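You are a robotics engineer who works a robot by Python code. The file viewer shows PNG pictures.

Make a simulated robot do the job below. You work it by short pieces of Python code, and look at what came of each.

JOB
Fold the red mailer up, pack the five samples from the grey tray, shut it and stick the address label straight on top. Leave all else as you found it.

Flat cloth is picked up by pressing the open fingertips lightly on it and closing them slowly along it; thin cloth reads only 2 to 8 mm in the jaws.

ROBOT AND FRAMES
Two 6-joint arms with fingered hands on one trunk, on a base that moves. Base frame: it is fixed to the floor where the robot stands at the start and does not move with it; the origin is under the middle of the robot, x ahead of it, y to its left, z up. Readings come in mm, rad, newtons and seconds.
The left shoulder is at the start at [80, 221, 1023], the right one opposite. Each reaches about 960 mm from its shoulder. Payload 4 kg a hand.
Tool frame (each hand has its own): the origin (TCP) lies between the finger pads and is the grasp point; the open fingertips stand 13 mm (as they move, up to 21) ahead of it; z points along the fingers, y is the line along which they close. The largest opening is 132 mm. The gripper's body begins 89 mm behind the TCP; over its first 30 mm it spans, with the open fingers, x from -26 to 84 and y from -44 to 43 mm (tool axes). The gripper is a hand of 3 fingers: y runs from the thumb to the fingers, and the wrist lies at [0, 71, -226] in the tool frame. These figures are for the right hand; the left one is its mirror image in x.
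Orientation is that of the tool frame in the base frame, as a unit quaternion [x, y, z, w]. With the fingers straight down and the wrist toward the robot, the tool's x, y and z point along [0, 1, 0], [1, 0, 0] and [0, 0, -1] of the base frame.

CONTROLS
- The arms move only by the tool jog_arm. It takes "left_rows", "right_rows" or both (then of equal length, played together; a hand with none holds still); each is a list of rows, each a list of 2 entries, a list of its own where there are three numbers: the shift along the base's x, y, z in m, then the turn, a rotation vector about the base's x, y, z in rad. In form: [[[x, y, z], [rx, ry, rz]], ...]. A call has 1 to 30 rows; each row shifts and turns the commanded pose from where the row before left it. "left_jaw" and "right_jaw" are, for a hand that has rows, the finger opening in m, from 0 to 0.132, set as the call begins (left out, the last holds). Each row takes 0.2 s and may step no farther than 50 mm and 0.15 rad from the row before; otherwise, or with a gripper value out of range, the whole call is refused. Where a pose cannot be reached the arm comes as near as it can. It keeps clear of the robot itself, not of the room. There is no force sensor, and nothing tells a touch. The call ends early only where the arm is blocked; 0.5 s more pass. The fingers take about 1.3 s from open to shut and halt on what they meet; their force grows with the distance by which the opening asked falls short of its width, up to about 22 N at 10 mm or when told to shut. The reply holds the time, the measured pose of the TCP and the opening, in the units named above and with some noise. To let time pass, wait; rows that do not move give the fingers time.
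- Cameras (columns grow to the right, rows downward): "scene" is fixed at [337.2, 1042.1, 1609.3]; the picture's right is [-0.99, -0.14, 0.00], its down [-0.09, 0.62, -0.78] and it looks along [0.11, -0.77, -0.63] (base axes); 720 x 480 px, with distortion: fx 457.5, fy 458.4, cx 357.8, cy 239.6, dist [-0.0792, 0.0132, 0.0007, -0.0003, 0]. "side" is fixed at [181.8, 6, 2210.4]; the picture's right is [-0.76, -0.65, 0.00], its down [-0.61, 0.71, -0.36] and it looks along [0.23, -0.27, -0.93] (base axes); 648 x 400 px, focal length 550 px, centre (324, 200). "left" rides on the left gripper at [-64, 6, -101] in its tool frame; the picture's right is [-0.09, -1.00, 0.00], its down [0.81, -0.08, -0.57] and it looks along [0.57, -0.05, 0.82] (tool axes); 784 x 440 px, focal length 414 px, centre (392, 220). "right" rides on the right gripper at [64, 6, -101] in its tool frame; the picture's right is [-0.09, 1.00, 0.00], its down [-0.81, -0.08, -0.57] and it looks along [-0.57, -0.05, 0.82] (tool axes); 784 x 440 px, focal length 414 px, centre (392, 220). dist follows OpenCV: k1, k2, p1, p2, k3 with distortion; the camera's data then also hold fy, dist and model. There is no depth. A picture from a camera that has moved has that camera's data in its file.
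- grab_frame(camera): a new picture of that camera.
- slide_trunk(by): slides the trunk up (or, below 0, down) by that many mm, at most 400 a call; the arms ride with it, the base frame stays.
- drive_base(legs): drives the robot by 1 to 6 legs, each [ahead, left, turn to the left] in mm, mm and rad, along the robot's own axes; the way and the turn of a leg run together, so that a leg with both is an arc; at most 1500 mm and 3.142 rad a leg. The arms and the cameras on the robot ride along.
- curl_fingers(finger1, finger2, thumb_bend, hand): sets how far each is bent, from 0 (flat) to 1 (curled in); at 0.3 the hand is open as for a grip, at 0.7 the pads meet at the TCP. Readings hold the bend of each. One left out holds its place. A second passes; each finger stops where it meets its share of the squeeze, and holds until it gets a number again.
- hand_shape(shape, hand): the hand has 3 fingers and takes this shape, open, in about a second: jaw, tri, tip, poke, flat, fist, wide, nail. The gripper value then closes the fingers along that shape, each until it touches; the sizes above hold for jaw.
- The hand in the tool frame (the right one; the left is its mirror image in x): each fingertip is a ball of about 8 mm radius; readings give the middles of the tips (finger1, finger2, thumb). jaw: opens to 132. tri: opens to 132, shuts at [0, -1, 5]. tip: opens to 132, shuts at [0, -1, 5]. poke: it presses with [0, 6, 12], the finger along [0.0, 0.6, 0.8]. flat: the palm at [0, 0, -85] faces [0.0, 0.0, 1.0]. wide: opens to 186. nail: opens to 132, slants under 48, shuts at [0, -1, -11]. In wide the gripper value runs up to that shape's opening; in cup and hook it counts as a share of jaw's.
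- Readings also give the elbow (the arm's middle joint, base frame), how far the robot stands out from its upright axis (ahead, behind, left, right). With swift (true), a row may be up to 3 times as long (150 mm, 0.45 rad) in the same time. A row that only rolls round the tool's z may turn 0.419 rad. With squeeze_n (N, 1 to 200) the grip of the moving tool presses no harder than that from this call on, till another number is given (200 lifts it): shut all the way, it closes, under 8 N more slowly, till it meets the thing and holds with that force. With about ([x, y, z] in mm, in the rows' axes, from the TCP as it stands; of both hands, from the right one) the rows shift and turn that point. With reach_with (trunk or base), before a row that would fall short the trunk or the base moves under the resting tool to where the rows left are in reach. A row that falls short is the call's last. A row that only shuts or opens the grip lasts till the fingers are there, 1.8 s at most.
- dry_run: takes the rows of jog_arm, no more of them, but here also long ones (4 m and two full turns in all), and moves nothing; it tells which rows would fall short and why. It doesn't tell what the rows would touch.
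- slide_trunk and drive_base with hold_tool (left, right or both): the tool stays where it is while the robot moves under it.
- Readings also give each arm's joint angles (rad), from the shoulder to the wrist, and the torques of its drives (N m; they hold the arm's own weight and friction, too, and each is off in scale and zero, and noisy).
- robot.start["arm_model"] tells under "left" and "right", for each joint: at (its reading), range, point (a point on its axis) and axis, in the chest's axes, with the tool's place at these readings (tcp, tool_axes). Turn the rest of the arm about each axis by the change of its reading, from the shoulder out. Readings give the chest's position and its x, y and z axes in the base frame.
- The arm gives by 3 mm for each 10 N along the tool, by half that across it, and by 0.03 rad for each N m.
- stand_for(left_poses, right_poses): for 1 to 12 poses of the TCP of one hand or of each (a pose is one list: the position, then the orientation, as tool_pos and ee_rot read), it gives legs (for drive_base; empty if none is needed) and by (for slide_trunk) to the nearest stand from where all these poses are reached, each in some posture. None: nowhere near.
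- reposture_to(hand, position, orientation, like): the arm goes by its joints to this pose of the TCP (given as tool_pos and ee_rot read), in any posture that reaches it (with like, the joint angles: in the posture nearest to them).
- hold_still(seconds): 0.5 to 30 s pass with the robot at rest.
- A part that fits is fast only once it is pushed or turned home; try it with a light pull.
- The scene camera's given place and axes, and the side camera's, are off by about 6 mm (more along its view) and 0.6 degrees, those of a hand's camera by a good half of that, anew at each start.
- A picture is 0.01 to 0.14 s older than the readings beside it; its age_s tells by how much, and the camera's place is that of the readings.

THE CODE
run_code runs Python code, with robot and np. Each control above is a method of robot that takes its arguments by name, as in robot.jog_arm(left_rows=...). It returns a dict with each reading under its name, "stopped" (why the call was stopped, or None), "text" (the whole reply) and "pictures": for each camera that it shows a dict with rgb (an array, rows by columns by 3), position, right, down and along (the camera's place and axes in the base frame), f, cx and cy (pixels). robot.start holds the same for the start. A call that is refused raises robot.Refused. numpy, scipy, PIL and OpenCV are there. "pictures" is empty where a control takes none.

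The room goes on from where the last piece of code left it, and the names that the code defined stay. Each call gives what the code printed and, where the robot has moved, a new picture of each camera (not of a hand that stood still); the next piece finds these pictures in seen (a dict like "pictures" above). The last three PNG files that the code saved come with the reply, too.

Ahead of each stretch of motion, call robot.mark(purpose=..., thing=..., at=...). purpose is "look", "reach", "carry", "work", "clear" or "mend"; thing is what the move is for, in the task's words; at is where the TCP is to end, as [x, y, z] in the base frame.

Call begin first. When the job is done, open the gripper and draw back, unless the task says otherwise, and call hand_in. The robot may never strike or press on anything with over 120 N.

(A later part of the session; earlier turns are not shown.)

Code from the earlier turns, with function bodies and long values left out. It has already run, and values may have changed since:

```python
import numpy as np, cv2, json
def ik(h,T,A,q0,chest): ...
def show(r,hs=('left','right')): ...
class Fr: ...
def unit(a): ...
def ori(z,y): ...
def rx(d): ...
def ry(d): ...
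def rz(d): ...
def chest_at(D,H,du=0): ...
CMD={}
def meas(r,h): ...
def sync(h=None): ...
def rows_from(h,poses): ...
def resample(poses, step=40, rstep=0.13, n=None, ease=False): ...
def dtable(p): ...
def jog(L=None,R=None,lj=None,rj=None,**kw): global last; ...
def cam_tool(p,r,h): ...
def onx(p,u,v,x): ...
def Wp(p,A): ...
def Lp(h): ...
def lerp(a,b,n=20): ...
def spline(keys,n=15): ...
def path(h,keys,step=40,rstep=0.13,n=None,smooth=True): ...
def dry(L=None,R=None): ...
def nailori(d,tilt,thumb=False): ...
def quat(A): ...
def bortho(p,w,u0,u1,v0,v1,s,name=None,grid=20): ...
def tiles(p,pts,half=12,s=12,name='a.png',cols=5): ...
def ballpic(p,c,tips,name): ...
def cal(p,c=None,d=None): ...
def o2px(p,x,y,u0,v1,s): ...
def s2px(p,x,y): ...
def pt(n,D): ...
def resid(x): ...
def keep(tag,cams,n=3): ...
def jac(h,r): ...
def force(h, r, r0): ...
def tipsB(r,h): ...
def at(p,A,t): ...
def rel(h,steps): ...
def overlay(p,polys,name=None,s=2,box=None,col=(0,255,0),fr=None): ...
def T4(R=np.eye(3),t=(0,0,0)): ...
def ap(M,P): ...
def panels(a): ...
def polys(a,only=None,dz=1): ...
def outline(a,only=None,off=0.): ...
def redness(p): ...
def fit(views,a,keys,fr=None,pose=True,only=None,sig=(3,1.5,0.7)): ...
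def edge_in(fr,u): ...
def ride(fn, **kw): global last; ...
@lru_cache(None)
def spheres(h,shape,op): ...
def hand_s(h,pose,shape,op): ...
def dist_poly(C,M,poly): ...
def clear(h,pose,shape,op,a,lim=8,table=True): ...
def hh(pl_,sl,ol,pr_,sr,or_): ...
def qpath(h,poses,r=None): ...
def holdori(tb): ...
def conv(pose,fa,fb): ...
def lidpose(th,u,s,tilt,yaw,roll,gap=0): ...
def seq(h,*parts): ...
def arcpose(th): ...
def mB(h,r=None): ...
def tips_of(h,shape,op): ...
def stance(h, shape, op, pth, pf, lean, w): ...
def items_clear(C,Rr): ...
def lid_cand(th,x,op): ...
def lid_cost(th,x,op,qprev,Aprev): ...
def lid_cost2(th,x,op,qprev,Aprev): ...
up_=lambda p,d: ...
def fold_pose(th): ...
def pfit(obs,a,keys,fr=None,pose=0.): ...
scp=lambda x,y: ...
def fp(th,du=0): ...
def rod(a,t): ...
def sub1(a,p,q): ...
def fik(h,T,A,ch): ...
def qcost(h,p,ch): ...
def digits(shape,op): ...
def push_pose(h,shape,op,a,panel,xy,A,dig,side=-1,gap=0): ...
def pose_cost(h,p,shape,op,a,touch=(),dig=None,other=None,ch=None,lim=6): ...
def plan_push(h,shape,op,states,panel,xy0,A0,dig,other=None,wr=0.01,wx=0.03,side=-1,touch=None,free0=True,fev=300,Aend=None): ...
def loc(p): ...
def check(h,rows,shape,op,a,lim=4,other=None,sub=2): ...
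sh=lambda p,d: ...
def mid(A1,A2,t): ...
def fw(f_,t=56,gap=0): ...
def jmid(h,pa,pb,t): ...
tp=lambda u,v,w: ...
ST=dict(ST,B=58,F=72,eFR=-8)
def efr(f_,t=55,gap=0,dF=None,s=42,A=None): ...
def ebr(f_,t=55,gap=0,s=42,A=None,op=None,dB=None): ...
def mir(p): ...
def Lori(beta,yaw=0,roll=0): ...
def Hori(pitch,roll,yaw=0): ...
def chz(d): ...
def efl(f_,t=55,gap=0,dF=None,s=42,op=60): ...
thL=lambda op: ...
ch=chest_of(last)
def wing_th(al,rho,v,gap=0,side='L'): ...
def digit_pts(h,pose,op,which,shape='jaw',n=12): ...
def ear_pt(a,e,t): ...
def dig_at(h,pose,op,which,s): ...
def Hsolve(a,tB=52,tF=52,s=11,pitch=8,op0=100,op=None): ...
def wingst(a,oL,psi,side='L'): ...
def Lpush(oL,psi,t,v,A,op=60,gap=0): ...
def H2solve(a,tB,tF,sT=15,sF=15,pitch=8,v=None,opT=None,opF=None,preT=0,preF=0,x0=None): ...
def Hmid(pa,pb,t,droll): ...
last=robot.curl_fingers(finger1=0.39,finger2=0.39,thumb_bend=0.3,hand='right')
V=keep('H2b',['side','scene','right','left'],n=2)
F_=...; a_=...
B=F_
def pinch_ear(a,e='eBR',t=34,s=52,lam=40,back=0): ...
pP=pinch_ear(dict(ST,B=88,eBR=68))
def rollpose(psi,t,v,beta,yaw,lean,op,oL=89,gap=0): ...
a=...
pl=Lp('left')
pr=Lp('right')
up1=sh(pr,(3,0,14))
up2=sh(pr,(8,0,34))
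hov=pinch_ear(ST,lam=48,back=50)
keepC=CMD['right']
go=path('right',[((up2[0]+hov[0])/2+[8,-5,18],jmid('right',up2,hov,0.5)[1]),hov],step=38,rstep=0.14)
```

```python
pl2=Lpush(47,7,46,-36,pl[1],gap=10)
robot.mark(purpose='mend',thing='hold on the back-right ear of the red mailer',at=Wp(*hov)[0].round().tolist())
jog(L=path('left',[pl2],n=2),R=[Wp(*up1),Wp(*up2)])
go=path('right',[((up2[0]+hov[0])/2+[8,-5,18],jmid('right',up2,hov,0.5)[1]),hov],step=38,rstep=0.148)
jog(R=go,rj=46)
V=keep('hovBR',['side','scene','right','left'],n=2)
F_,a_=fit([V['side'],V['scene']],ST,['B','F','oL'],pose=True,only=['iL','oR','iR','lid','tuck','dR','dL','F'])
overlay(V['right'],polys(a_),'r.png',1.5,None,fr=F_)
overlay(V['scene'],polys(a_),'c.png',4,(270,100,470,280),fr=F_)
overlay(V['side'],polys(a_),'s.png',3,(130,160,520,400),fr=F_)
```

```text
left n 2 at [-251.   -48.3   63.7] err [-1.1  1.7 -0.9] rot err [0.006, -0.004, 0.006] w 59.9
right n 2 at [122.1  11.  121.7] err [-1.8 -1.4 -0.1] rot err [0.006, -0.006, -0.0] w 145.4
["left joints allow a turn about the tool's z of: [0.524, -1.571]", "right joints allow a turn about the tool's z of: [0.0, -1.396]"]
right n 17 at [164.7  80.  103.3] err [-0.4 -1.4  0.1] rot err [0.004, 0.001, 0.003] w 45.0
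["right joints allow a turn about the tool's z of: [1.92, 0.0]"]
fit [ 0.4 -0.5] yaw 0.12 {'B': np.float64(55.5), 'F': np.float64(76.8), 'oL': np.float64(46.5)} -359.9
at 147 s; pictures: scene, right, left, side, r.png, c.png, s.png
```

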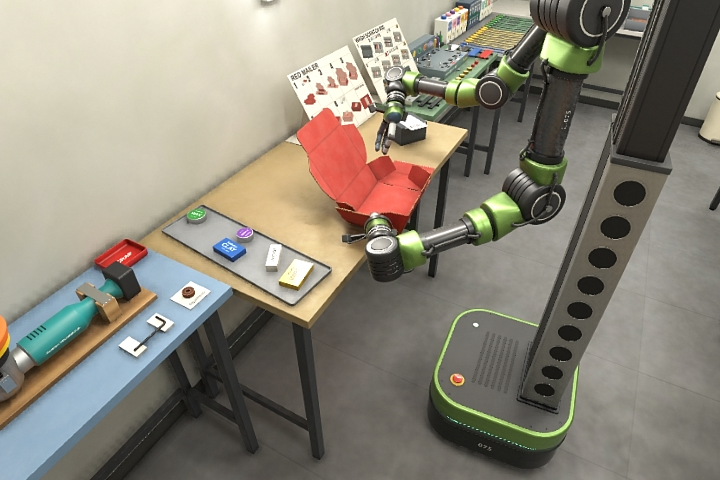

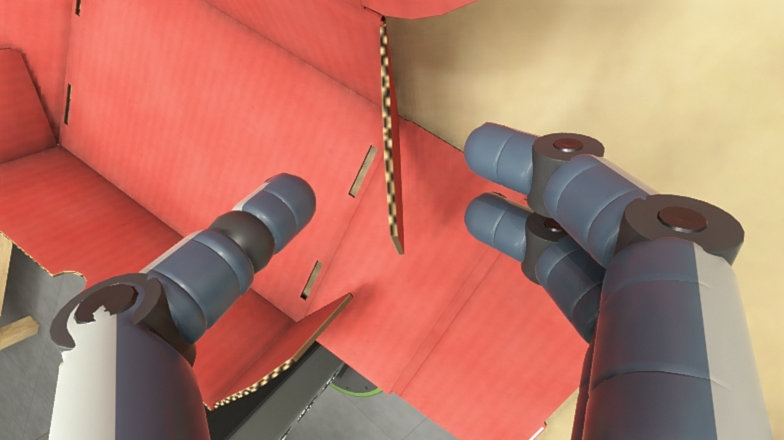

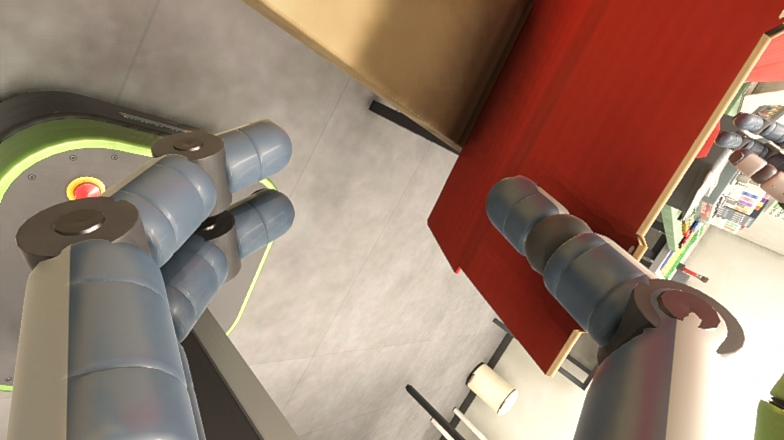

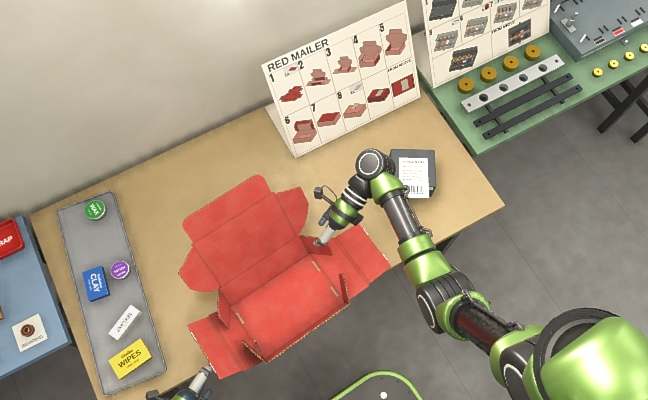

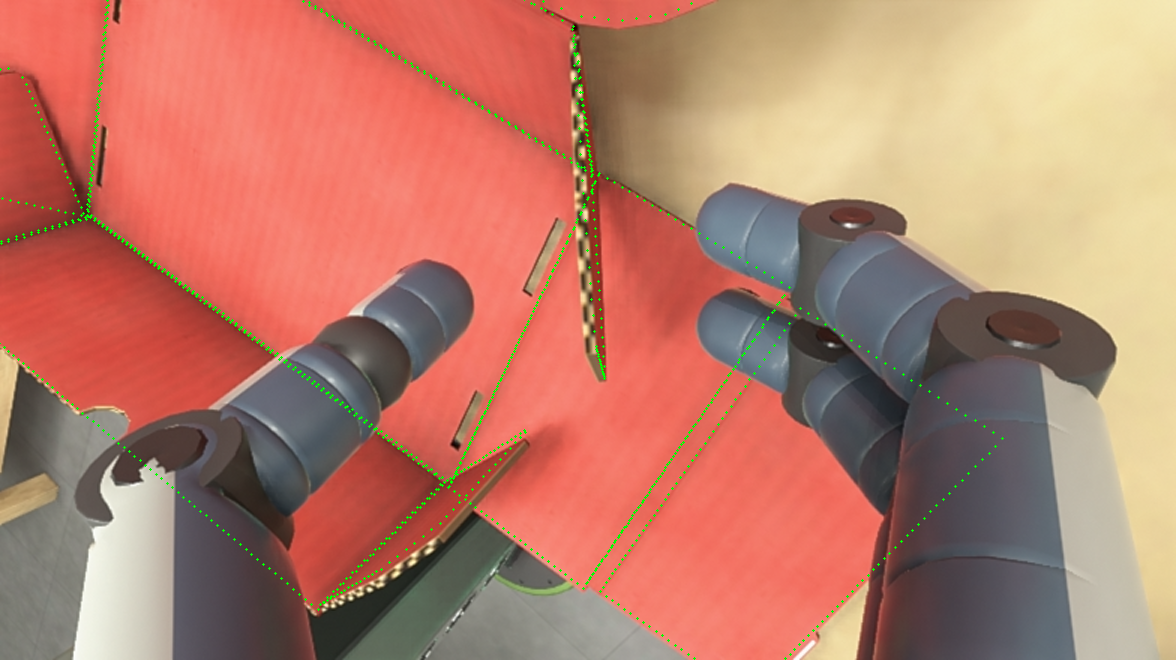

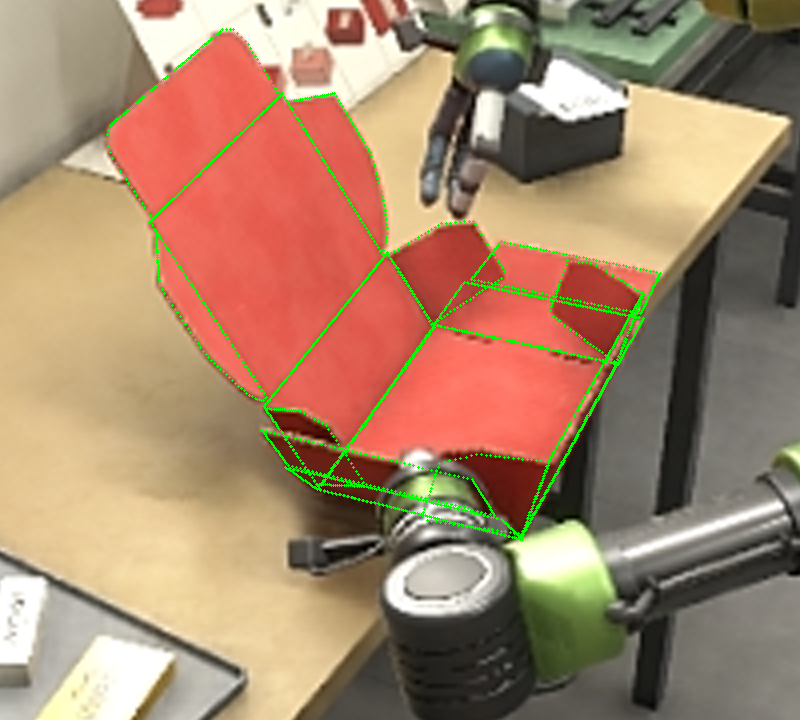

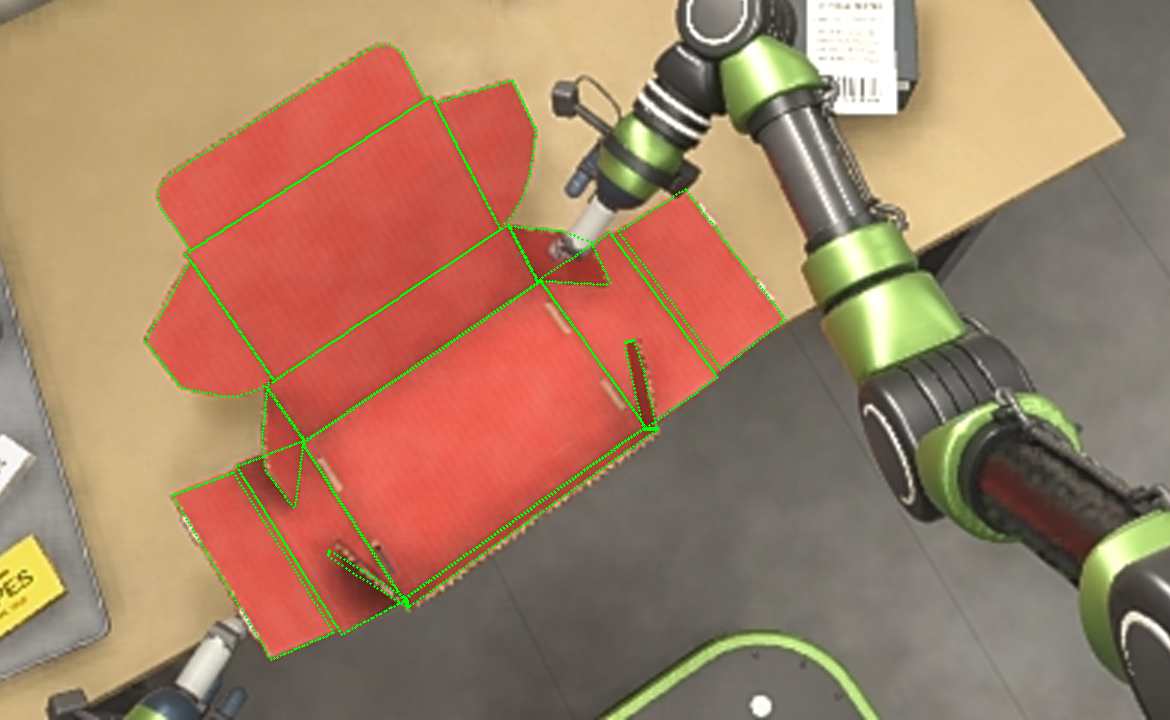

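```python
B=F_; ST.update(F=76,B=55.5,oL=46.5,eBR=53,eFR=68,eFL=72)
pg=pinch_ear(ST,lam=48,t=35,s=51)
rows=path('right',[pg],n=3)
robot.mark(purpose='reach',thing='back-right ear of the red mailer',at=rows[-1][0].round().tolist())
jog(R=rows)
rP0=last
jog(rj=0)
print(tipsB(last,'right'),force('right',last,rP0))
V=keep('pinchBR',['side','right'],n=2)
overlay(V['right'],polys(ST),'r.png',1.5,None,fr=B)
overlay(V['side'],polys(ST),'s.png',3,(130,160,520,400),fr=B)
```

```text
right n 3 at [141.4  83.1  58.6] err [-1.  -1.9 -0.3] rot err [0.002, 0.003, 0.001] w 45.0
["right joints allow a turn about the tool's z of: [1.92, -0.349]"]
right n 1 at [142.   83.6  59. ] err [-0.4 -1.4  0.1] rot err [0.002, 0.003, 0.001] w 0.0
["right joints allow a turn about the tool's z of: [1.92, -0.349]"]
[[141.1  98.9  56.1]
 [151.1  78.7  47.7]
 [134.8  81.3  58.2]] [-0.1  0.4  0.3]
at 151 s; pictures: scene, right, side, r.png, s.png
```

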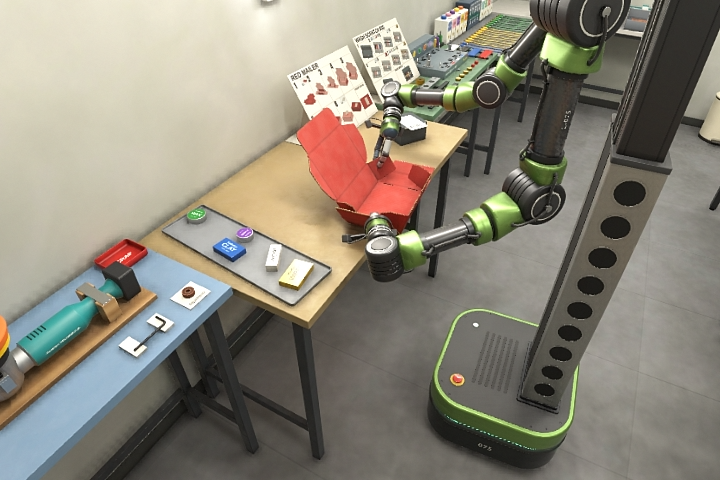

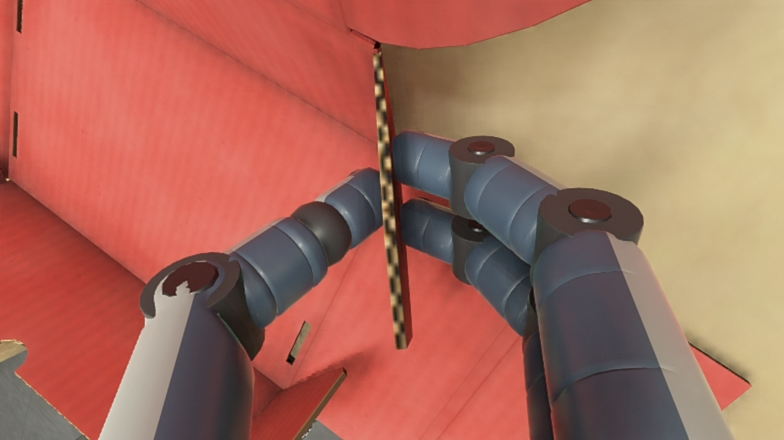

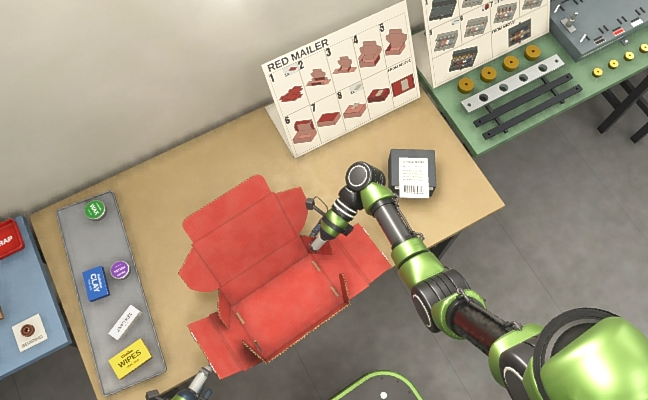

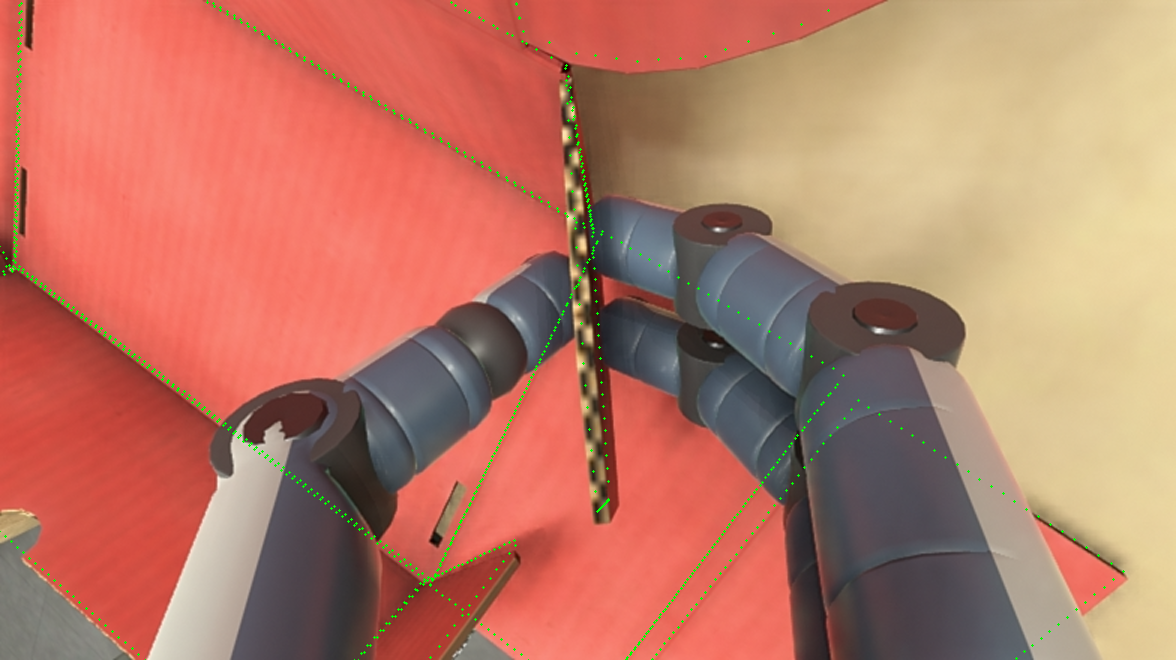

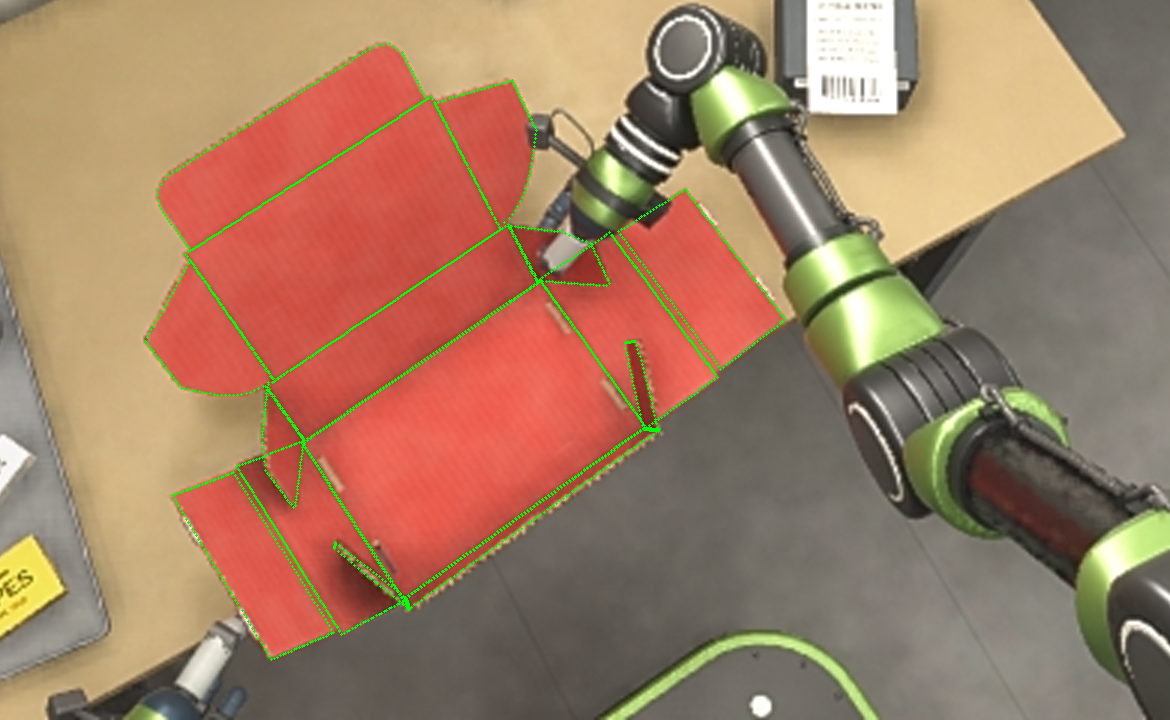

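```python
Rst=[(57,57),(62,63),(69,69),(76,75),(82.5,80),(88,85)]
Rp=[up_(pinch_ear(dict(ST,B=b,eBR=e),lam=48,t=35,s=51),-2) for b,e in Rst]
Lst=[(58,8,44,-34,Lori(48,29),4),(72,9,45,-30,Lori(49,27),0),(83,10,46,-26,Lori(50,25),0),(88,11,48,-23,Lori(50,24),0),(89,12,49,-21,Lori(50,23),0),(89,13,50,-20,Lori(50,22),0)]
Lp_=[Lpush(o,ps,t,v,A,gap=g) for o,ps,t,v,A,g in Lst]
for pr,pl,(b,e),l in zip(Rp,Lp_,Rst,Lst):
    a=wingst(dict(ST,B=b,eBR=e),l[0],l[1]); print(b,pr[0].round(),clear('right',pr,'jaw',4,a,lim=10).keys(),pl[0].round(),clear('left',pl,'jaw',60,a,lim=10))
RR=[Wp(*p) for p in Rp]; LL=[Wp(*p) for p in Lp_]
ok=dry(L=LL,R=RR)
print([np.round(np.linalg.norm(r[1]),3) for r in rows_from('right',RR)])
```

```text
57 [140.  82.  58.] dict_keys(['f1d/eBR-', 'f1T/eBR-', 'f2d/eBR-', 'f2T/eBR-', 'thd/eBR+', 'thT/eBR+']) [-224.  -49.   83.] {'thm/iL-': 0, 'thd/iL-': 2, 'thT/iL-': 4}
62 [137.  76.  59.] dict_keys(['f1d/eBR-', 'f1T/eBR-', 'f2d/eBR-', 'f2T/eBR-', 'thd/eBR+', 'thT/eBR+']) [-192.  -45.  100.] {'thm/iL-': 3, 'thd/iL-': 1, 'thT/iL-': 0}
69 [134.  67.  58.] dict_keys(['f1d/eBR-', 'f1T/eBR-', 'f2d/eBR-', 'f2T/eBR-', 'thd/eBR+', 'thT/eBR+']) [-168.  -40.  107.] {'thm/iL-': 8, 'thd/iL-': 2, 'thT/iL-': 0}
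76 [130.  59.  57.] dict_keys(['f1d/eBR-', 'f1T/eBR-', 'f2d/eBR-', 'f2T/eBR-', 'thd/eBR+', 'thT/eBR+']) [-156.  -36.  110.] {'thd/iL-': 3, 'thT/iL-': 0}
82.5 [127.  52.  54.] dict_keys(['f1d/eBR-', 'f1T/eBR-', 'f2d/eBR-', 'f2T/eBR-', 'thd/eBR+', 'thT/eBR+']) [-153.  -34.  111.] {'thd/iL-': 3, 'thT/iL-': 0}
88 [124.  46.  51.] dict_keys(['f1d/eBR-', 'f1T/eBR-', 'f2d/eBR-', 'f2T/eBR-', 'thd/eBR+', 'thT/eBR+']) [-152.  -32.  112.] {'thd/iL-': 3, 'thT/iL-': 0}
dry: every row is in reach
[np.float64(0.075), np.float64(0.136), np.float64(0.161), np.float64(0.161), np.float64(0.143), np.float64(0.13)]
at 151 s; pictures: scene, side
```

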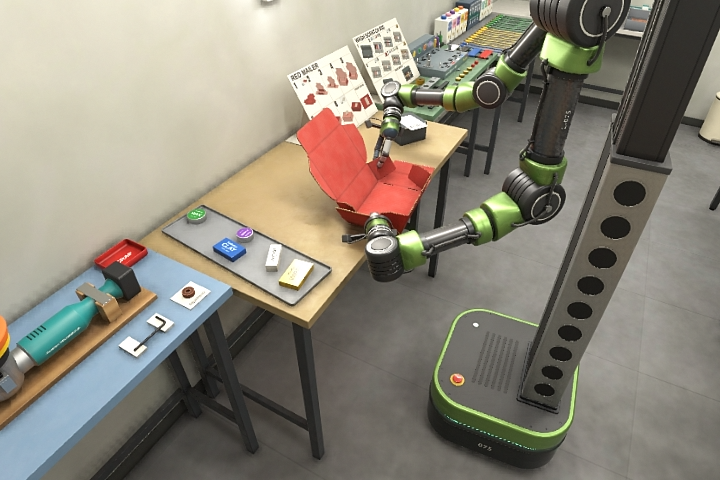

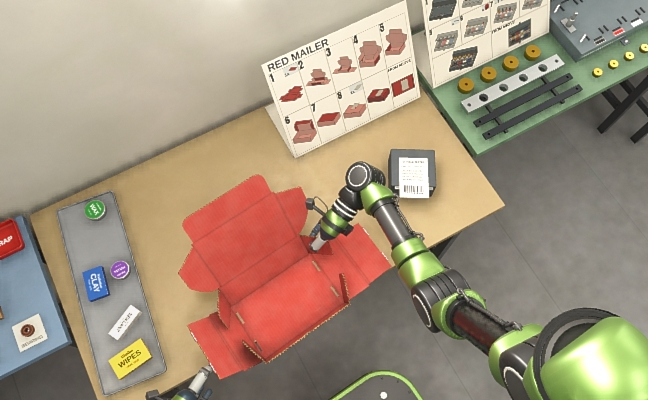

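```python
Rst=[(58,58),(63.5,63.5),(69.5,69),(75.7,74.5),(82,79.7),(88,85)]
RR=[Wp(*up_(pinch_ear(dict(ST,B=b,eBR=e),lam=48,t=35,s=51),-2)) for b,e in Rst]
robot.mark(purpose='work',thing='back wall and left side wall of the red mailer',at=RR[-1][0].round().tolist())
r0=last
jog(L=LL,R=RR)
print(force('right',last,r0),force('left',last,r0))
a=wingst(dict(ST,B=88,eBR=85,F=78),89,13)
V=keep('up88',['side','scene','right','left'],n=2)
F_,a_=fit([V['side'],V['scene']],a,['B','F','oL'],pose=True,only=['iL','oR','iR','lid','tuck','dR','dL','F'])
overlay(V['right'],polys(a_),'r.png',1.5,None,fr=F_)
overlay(V['scene'],polys(a_),'c.png',4,(280,80,480,260),fr=F_)
overlay(V['side'],polys(a_),'s.png',3,(130,160,520,400),fr=F_)
```

```text
left n 6 at [-154.8  -33.5  112.1] err [-2.8 -1.3  0.1] rot err [0.002, 0.001, 0.001] w 60.5
right n 6 at [125.9  46.6  52.4] err [1.6 0.5 1.2] rot err [0.002, -0.006, 0.0] w 0.0
["left joints allow a turn about the tool's z of: [0.873, -1.222]", "right joints allow a turn about the tool's z of: [1.047, -4.712]"]
[  7.7 -14.8   6.1] [0.4 0.  0.3]
fit [ 3.  -2.9] yaw 0.92 {'B': np.float64(87.1), 'F': np.float64(71.7), 'oL': np.float64(100.7)} -245.3
at 154 s; pictures: scene, right, left, side, r.png, c.png, s.png
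```

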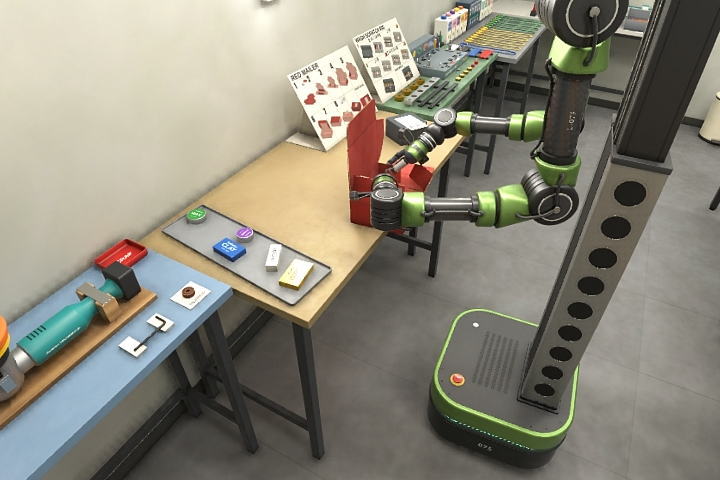

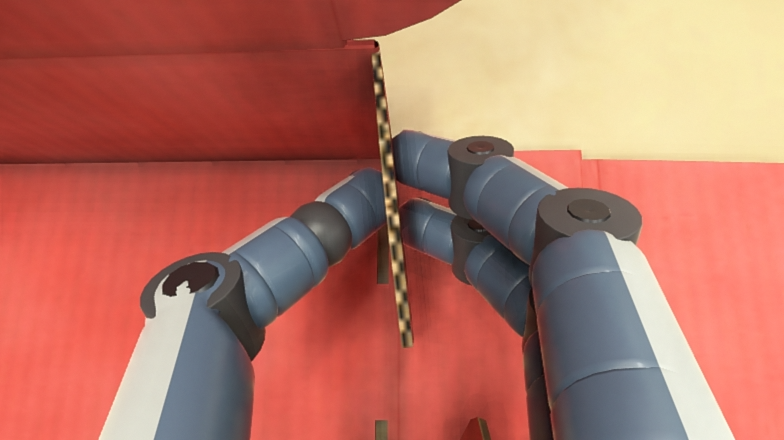

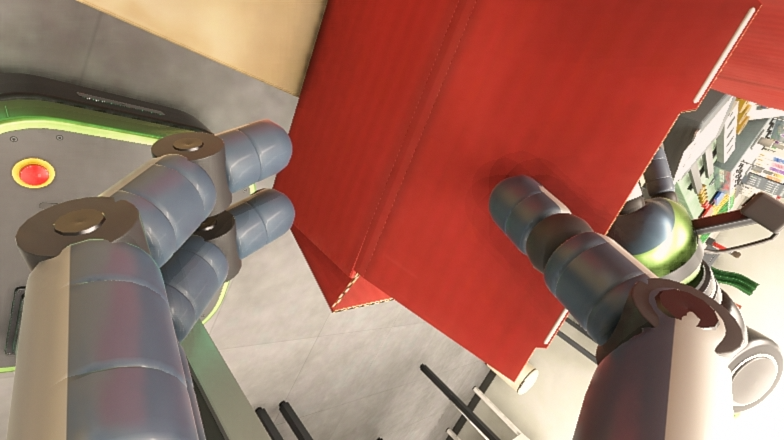

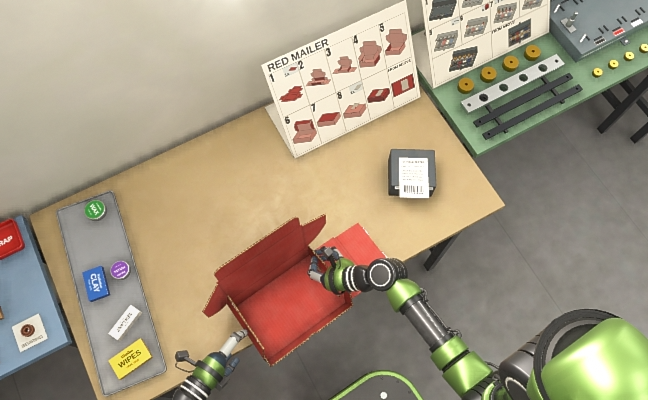

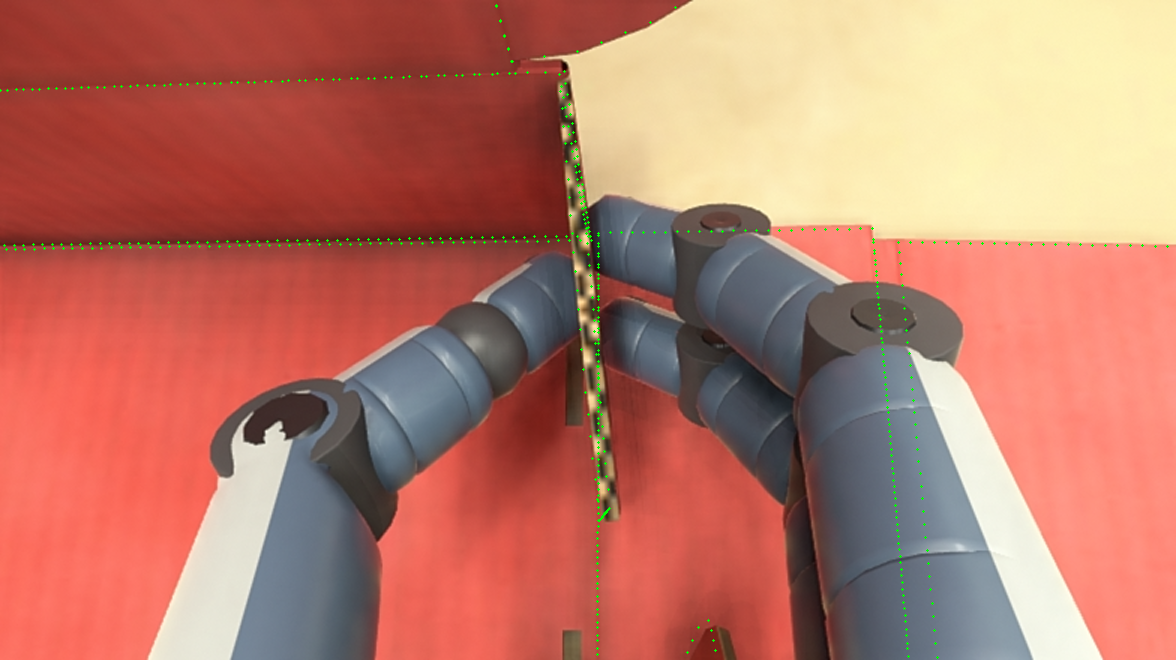

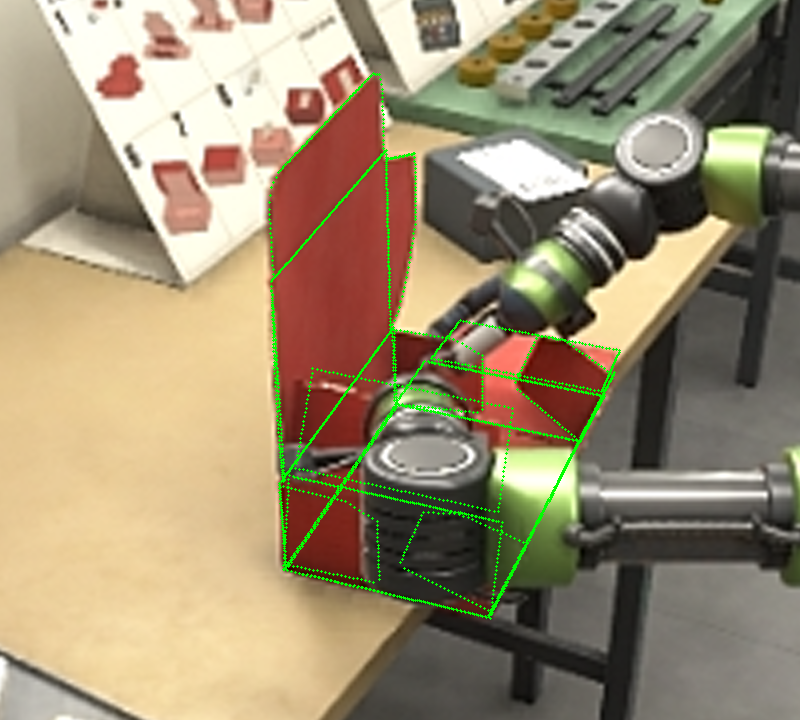

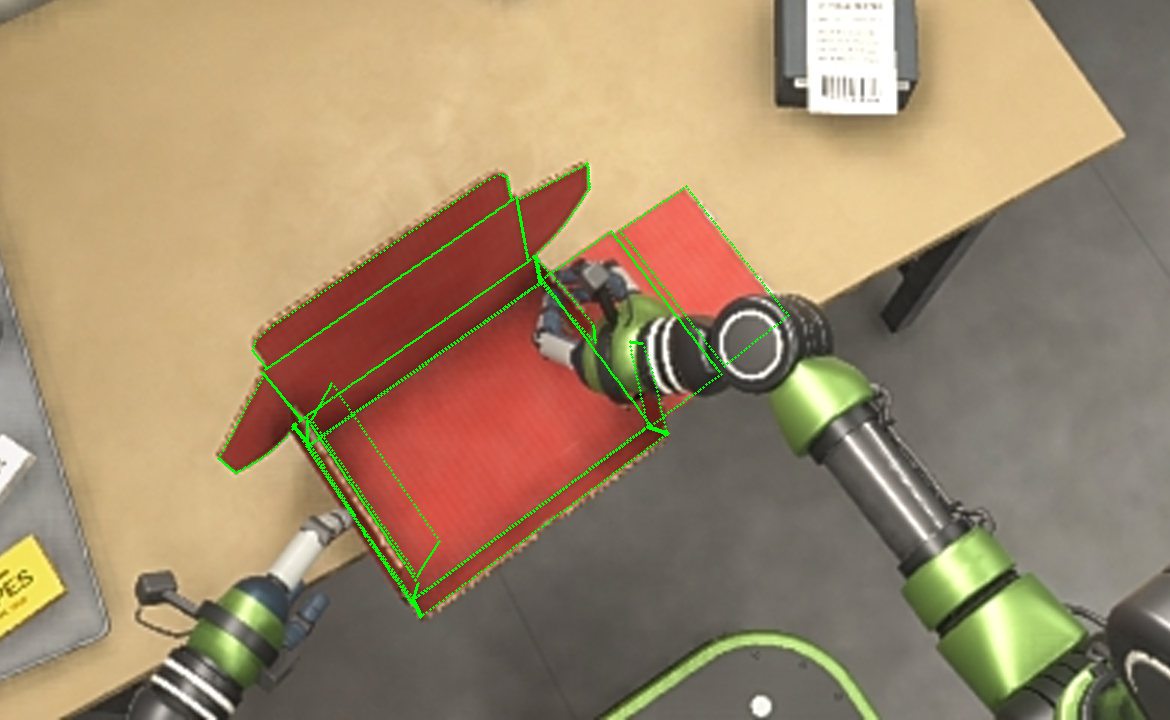

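```python
a=wingst(dict(ST,B=87.1,eBR=85,F=72),86,13)
obs=[(V['left'],'oL',(-80,75.7),(353,274)),(V['left'],'iL',(-73.6,72.6),(516,380)),(V['left'],'F',(121.3,75),(333,311)),(V['left'],'iL',(25,72.6),(688,102)),(V['left'],'iL',(-25,72.6),(590,268))][:4]
F2,a2=pfit(obs,a,['oL','sL','F'],fr=F_,pose=0.5)
overlay(V['left'],polys(a2,only=['oL','sL','iL','F','eFL','base']),'l.png',1.5,None,fr=F2)
B=F2; ST.update(a2)
ROLL=((30,53,-20,52,20,3),(48,55,-20,55,17,6),(66,56,-20,60,14,9),(84,56,-20,66,10,12),(100,56,-20,73,7,14))
for psi,t,v,b,yw,ln in ROLL:
    p,a=rollpose(psi,t,v,b,yw,ln,60); print(psi,p[0].round(),fik('left',*Wp(*p),ch)[0].round(),hh(p,'jaw',60,Lp('right'),'jaw',4)[0],clear('left',p,'jaw',60,dict(a,F=78),lim=14))
print(Lp('left')[0])
```

```text
pfit [ 0.2  0.4 -0.1] {'oL': 91.5, 'sL': 5.1, 'F': 68.9} [ 0.5 -1.7 -1.8 -1.1 -1.3 -1.2 -3.8  1.8]
30 [-135.  -30.  112.] [ 17. -13. 102.  78. -84.  88.] 174 {'thd/iL-': 4, 'thT/iL-': 0}
48 [-119.  -28.  106.] [ 13. -13. 103.  75. -82.  86.] 155 {'f2T/eFL-': 13, 'f2T/oL-': 10, 'f2T/sL-': 10, 'thd/iL-': 5, 'thT/iL-': 0}
66 [-107.  -26.   95.] [  8. -13. 103.  70. -79.  85.] 140 {'f1T/eFL-': 9, 'f2d/eFL-': 9, 'f2T/eFL-': 4, 'f1d/oL-': 12, 'f1T/oL-': 7, 'f2d/oL-': 6, 'f2T/oL-': 1, 'f1d/sL-': 12, 'f1T/sL-': 8, 'f2d/sL-': 7, 'f2T/sL+': 4, 'f2d/iL-': 13, 'f2T/iL+': 10, 'thd/iL-': 6, 'thT/iL-': 0}
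84 [-101.  -24.   81.] [  4. -12. 103.  64. -77.  84.] 132 {'f1d/eFL-': 9, 'f1T/eFL-': 5, 'f2d/eFL-': 5, 'f2T/eFL-': 1, 'f1d/oL-': 7, 'f1T/oL-': 2, 'f2d/oL-': 3, 'f2T/oL-': -2, 'f1d/sL+': 9, 'f1T/sL+': 8, 'f2d/sL+': 9, 'f2T/sL+': 10, 'f1T/iL+': 14, 'thd/iL-': 6, 'thT/iL-': 0}
100 [-100.  -23.   69.] [ -0. -12. 104.  56. -75.  85.] 122 {'f1d/eFL-': 9, 'f1T/eFL-': 5, 'f2d/eFL-': 6, 'f2T/eFL-': 3, 'f1d/oL-': 7, 'f1T/oL-': 3, 'f2m/oL-': 13, 'f2d/oL-': 4, 'f2T/oL-': 0, 'f1d/sL+': 13, 'f1T/sL+': 14, 'f2d/sL+': 14, 'thd/iL-': 6, 'thT/iL-': 0}
[-155.55  -27.38  111.94]
at 154 s; pictures: l.png
```

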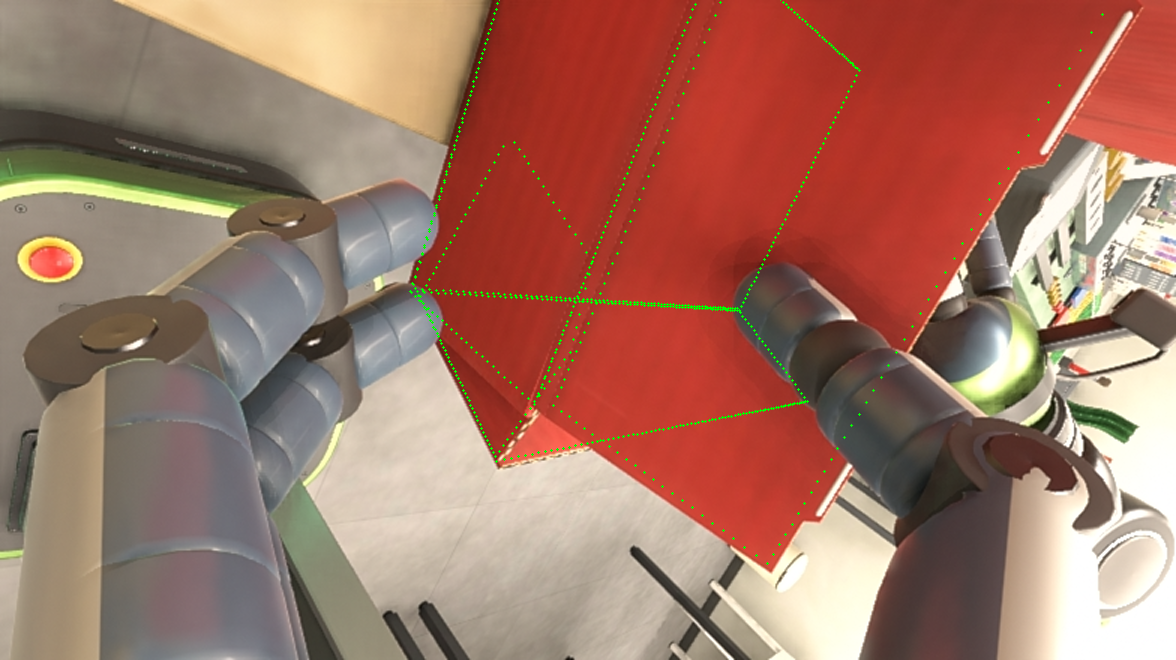

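```python
ROLL=((24,49,-17,52,20,3),(38,48,-17,54,18,5),(52,48,-17,58,16,8))
LL=[Wp(*rollpose(psi,t,v,b,yw,ln,60,oL=91)[0]) for psi,t,v,b,yw,ln in ROLL]
pc=Lp('right'); hp=np.array([0,79.2,1.]); Rr=rx(2.0)
pR2=(hp+Rr@(pc[0]-hp)+[0,0,-1],Rr@pc[1]); print(pc[0],pR2[0])
robot.mark(purpose='work',thing='left inner wall of the red mailer',at=LL[-1][0].round().tolist())
r0=last
jog(L=LL,R=[Wp(*pR2)])
print(force('right',last,r0),force('left',last,r0),tipsB(last,'left'))
a=wingst(dict(ST,B=89,F=73),91,52)
V=keep('roll52',['side','scene','right','left'],n=2)
overlay(V['left'],polys(a,only=['oL','sL','iL','F','eFL','base']),'l.png',1.5,None,fr=B)
overlay(V['scene'],polys(a),'c.png',4,(280,80,480,260),fr=B)
overlay(V['side'],polys(a),'s.png',4,(170,200,420,390),fr=B)
```

```text
[121.9   46.73  51.19] [121.9   45.    49.02]
left n 3 at [-121.7  -23.4  101. ] err [-3.3  1.   1.4] rot err [0.009, -0.001, -0.0] w 59.4
right n 3 at [122.3  44.6  51.8] err [ 0.4 -0.4  2.8] rot err [-0.002, -0.005, -0.001] w 0.0
["left joints allow a turn about the tool's z of: [1.047, -1.222]", "right joints allow a turn about the tool's z of: [1.047, -4.712]"]
[-0.8 -0.1 -2.1] [ 3.4  1.9 -4.4] [[-155.2  -16.7   79.2]
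 [-147.2  -39.4   75. ]
 [ -87.8  -16.4  117.8]]
at 155 s; pictures: scene, left, side, l.png, c.png, s.png
```

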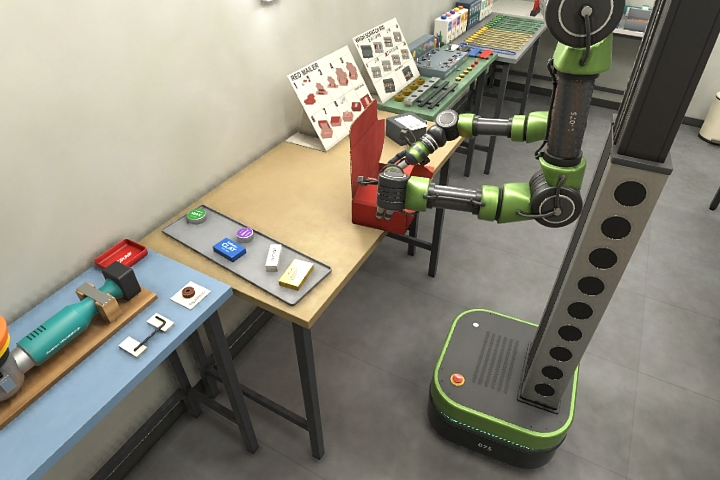

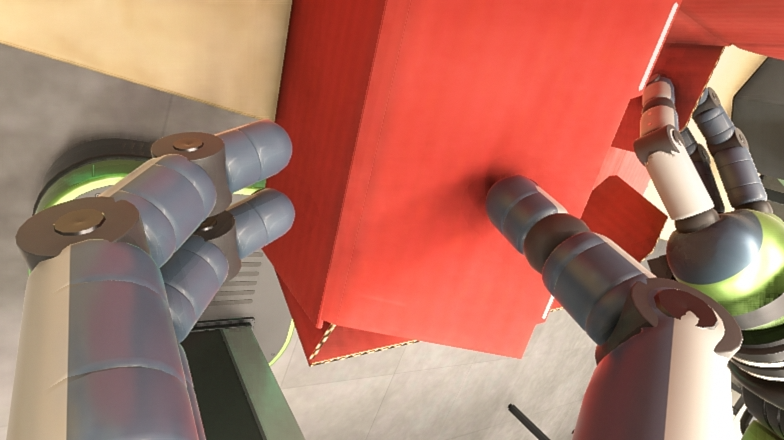

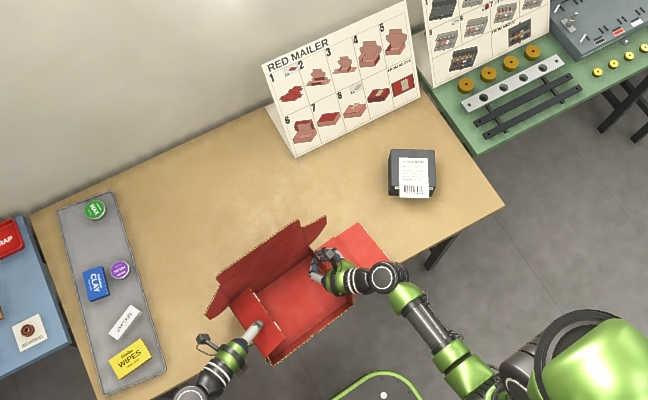

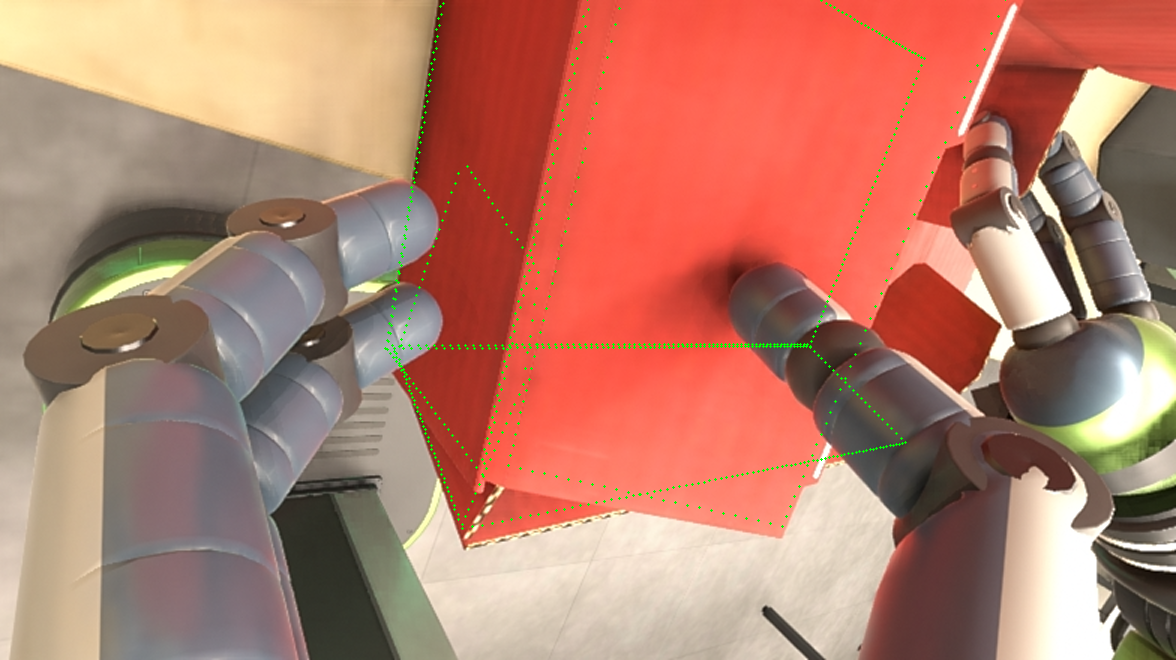

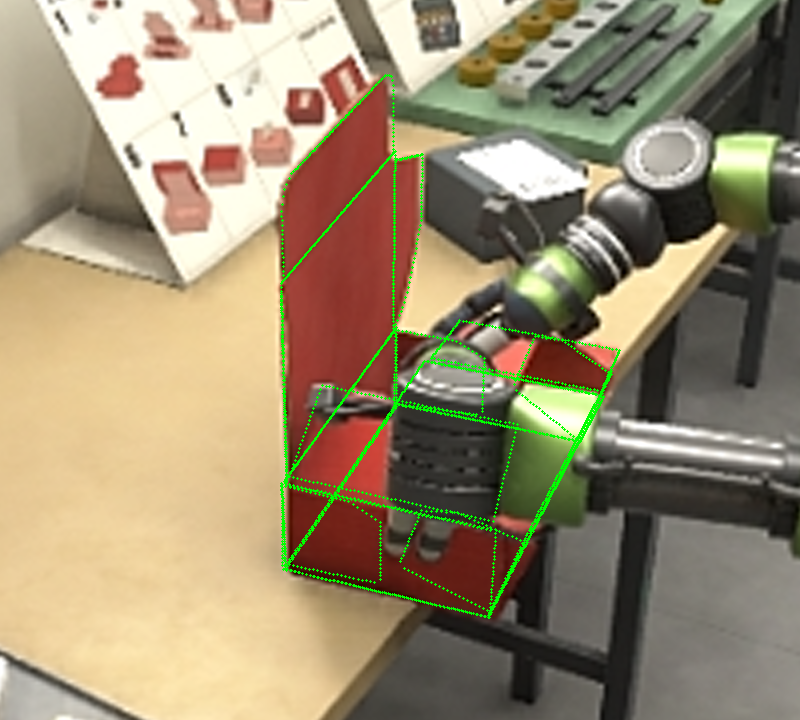

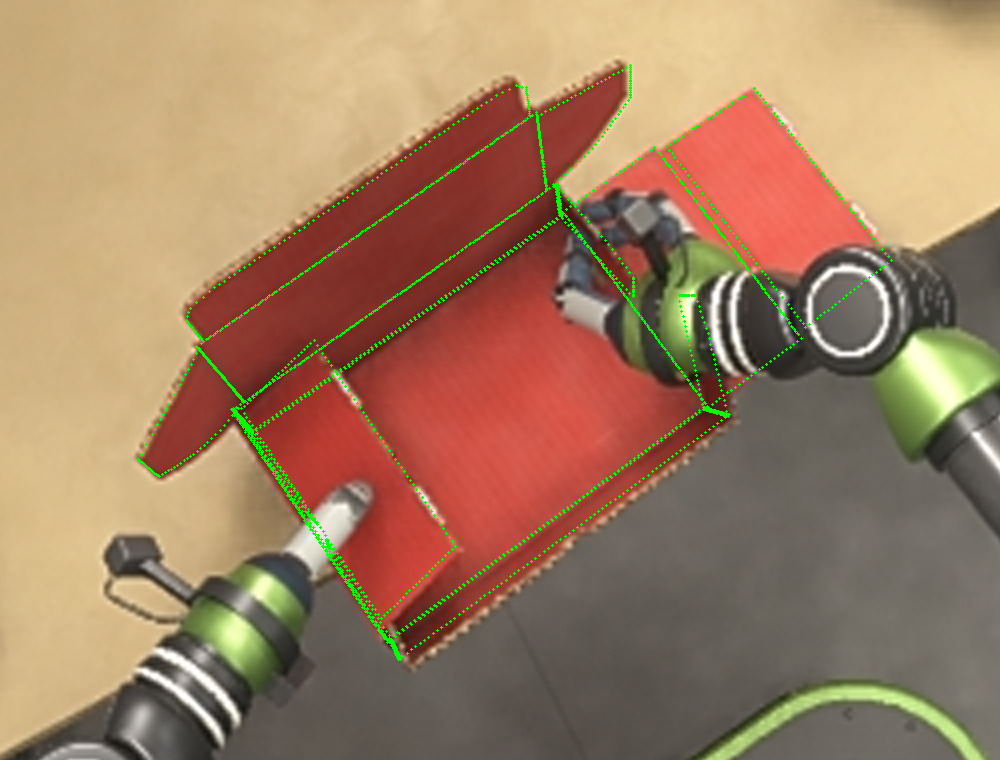

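```python
obs=[(V['left'],'oL',(-80,75.7),(318,328)),(V['left'],'iL',(-73.6,72.6),(521,359)),(V['left'],'F',(121.3,75),(311,365)),(V['left'],'iL',(25,75.6),(641,91)),(V['left'],'iL',(58,75.6),(678,4)),(V['left'],'iL',(-58,75.6),(545,321)),
     (V['side'],'iR',(-73.6,72.6),(170+754/4-0.5,200+88/4-0.5)),(V['side'],'F',(-121.3,75),(170+735/4-0.5,200+420/4-0.5)),(V['side'],'F',(121.3,75),(170+411/4-0.5,200+666/4-0.5))]
F2,a2=pfit(obs,wingst(dict(ST,B=88,F=72),91,52),['oL','sL','F'],pose=5)
overlay(V['left'],polys(dict(a2,eFL=100),only=['oL','sL','iL','F','eFL','base']),'l.png',1.5,None,fr=F2)
overlay(V['side'],polys(dict(a2,eFL=100)),'s.png',4,(170,200,420,390),fr=F2)
```

```text
pfit [ 1.5 -2.4  0.8] {'oL': 90.4, 'sL': 53.7, 'F': 70.9} [ 1.  -1.3 -0.1 -1.2 -0.5 -0.4 -1.8  4.2  1.3 -3.1 -1.   1.   0.1 -0.2  0.6 -0.5 -0.2  0.4]
at 155 s; pictures: l.png, s.png
```

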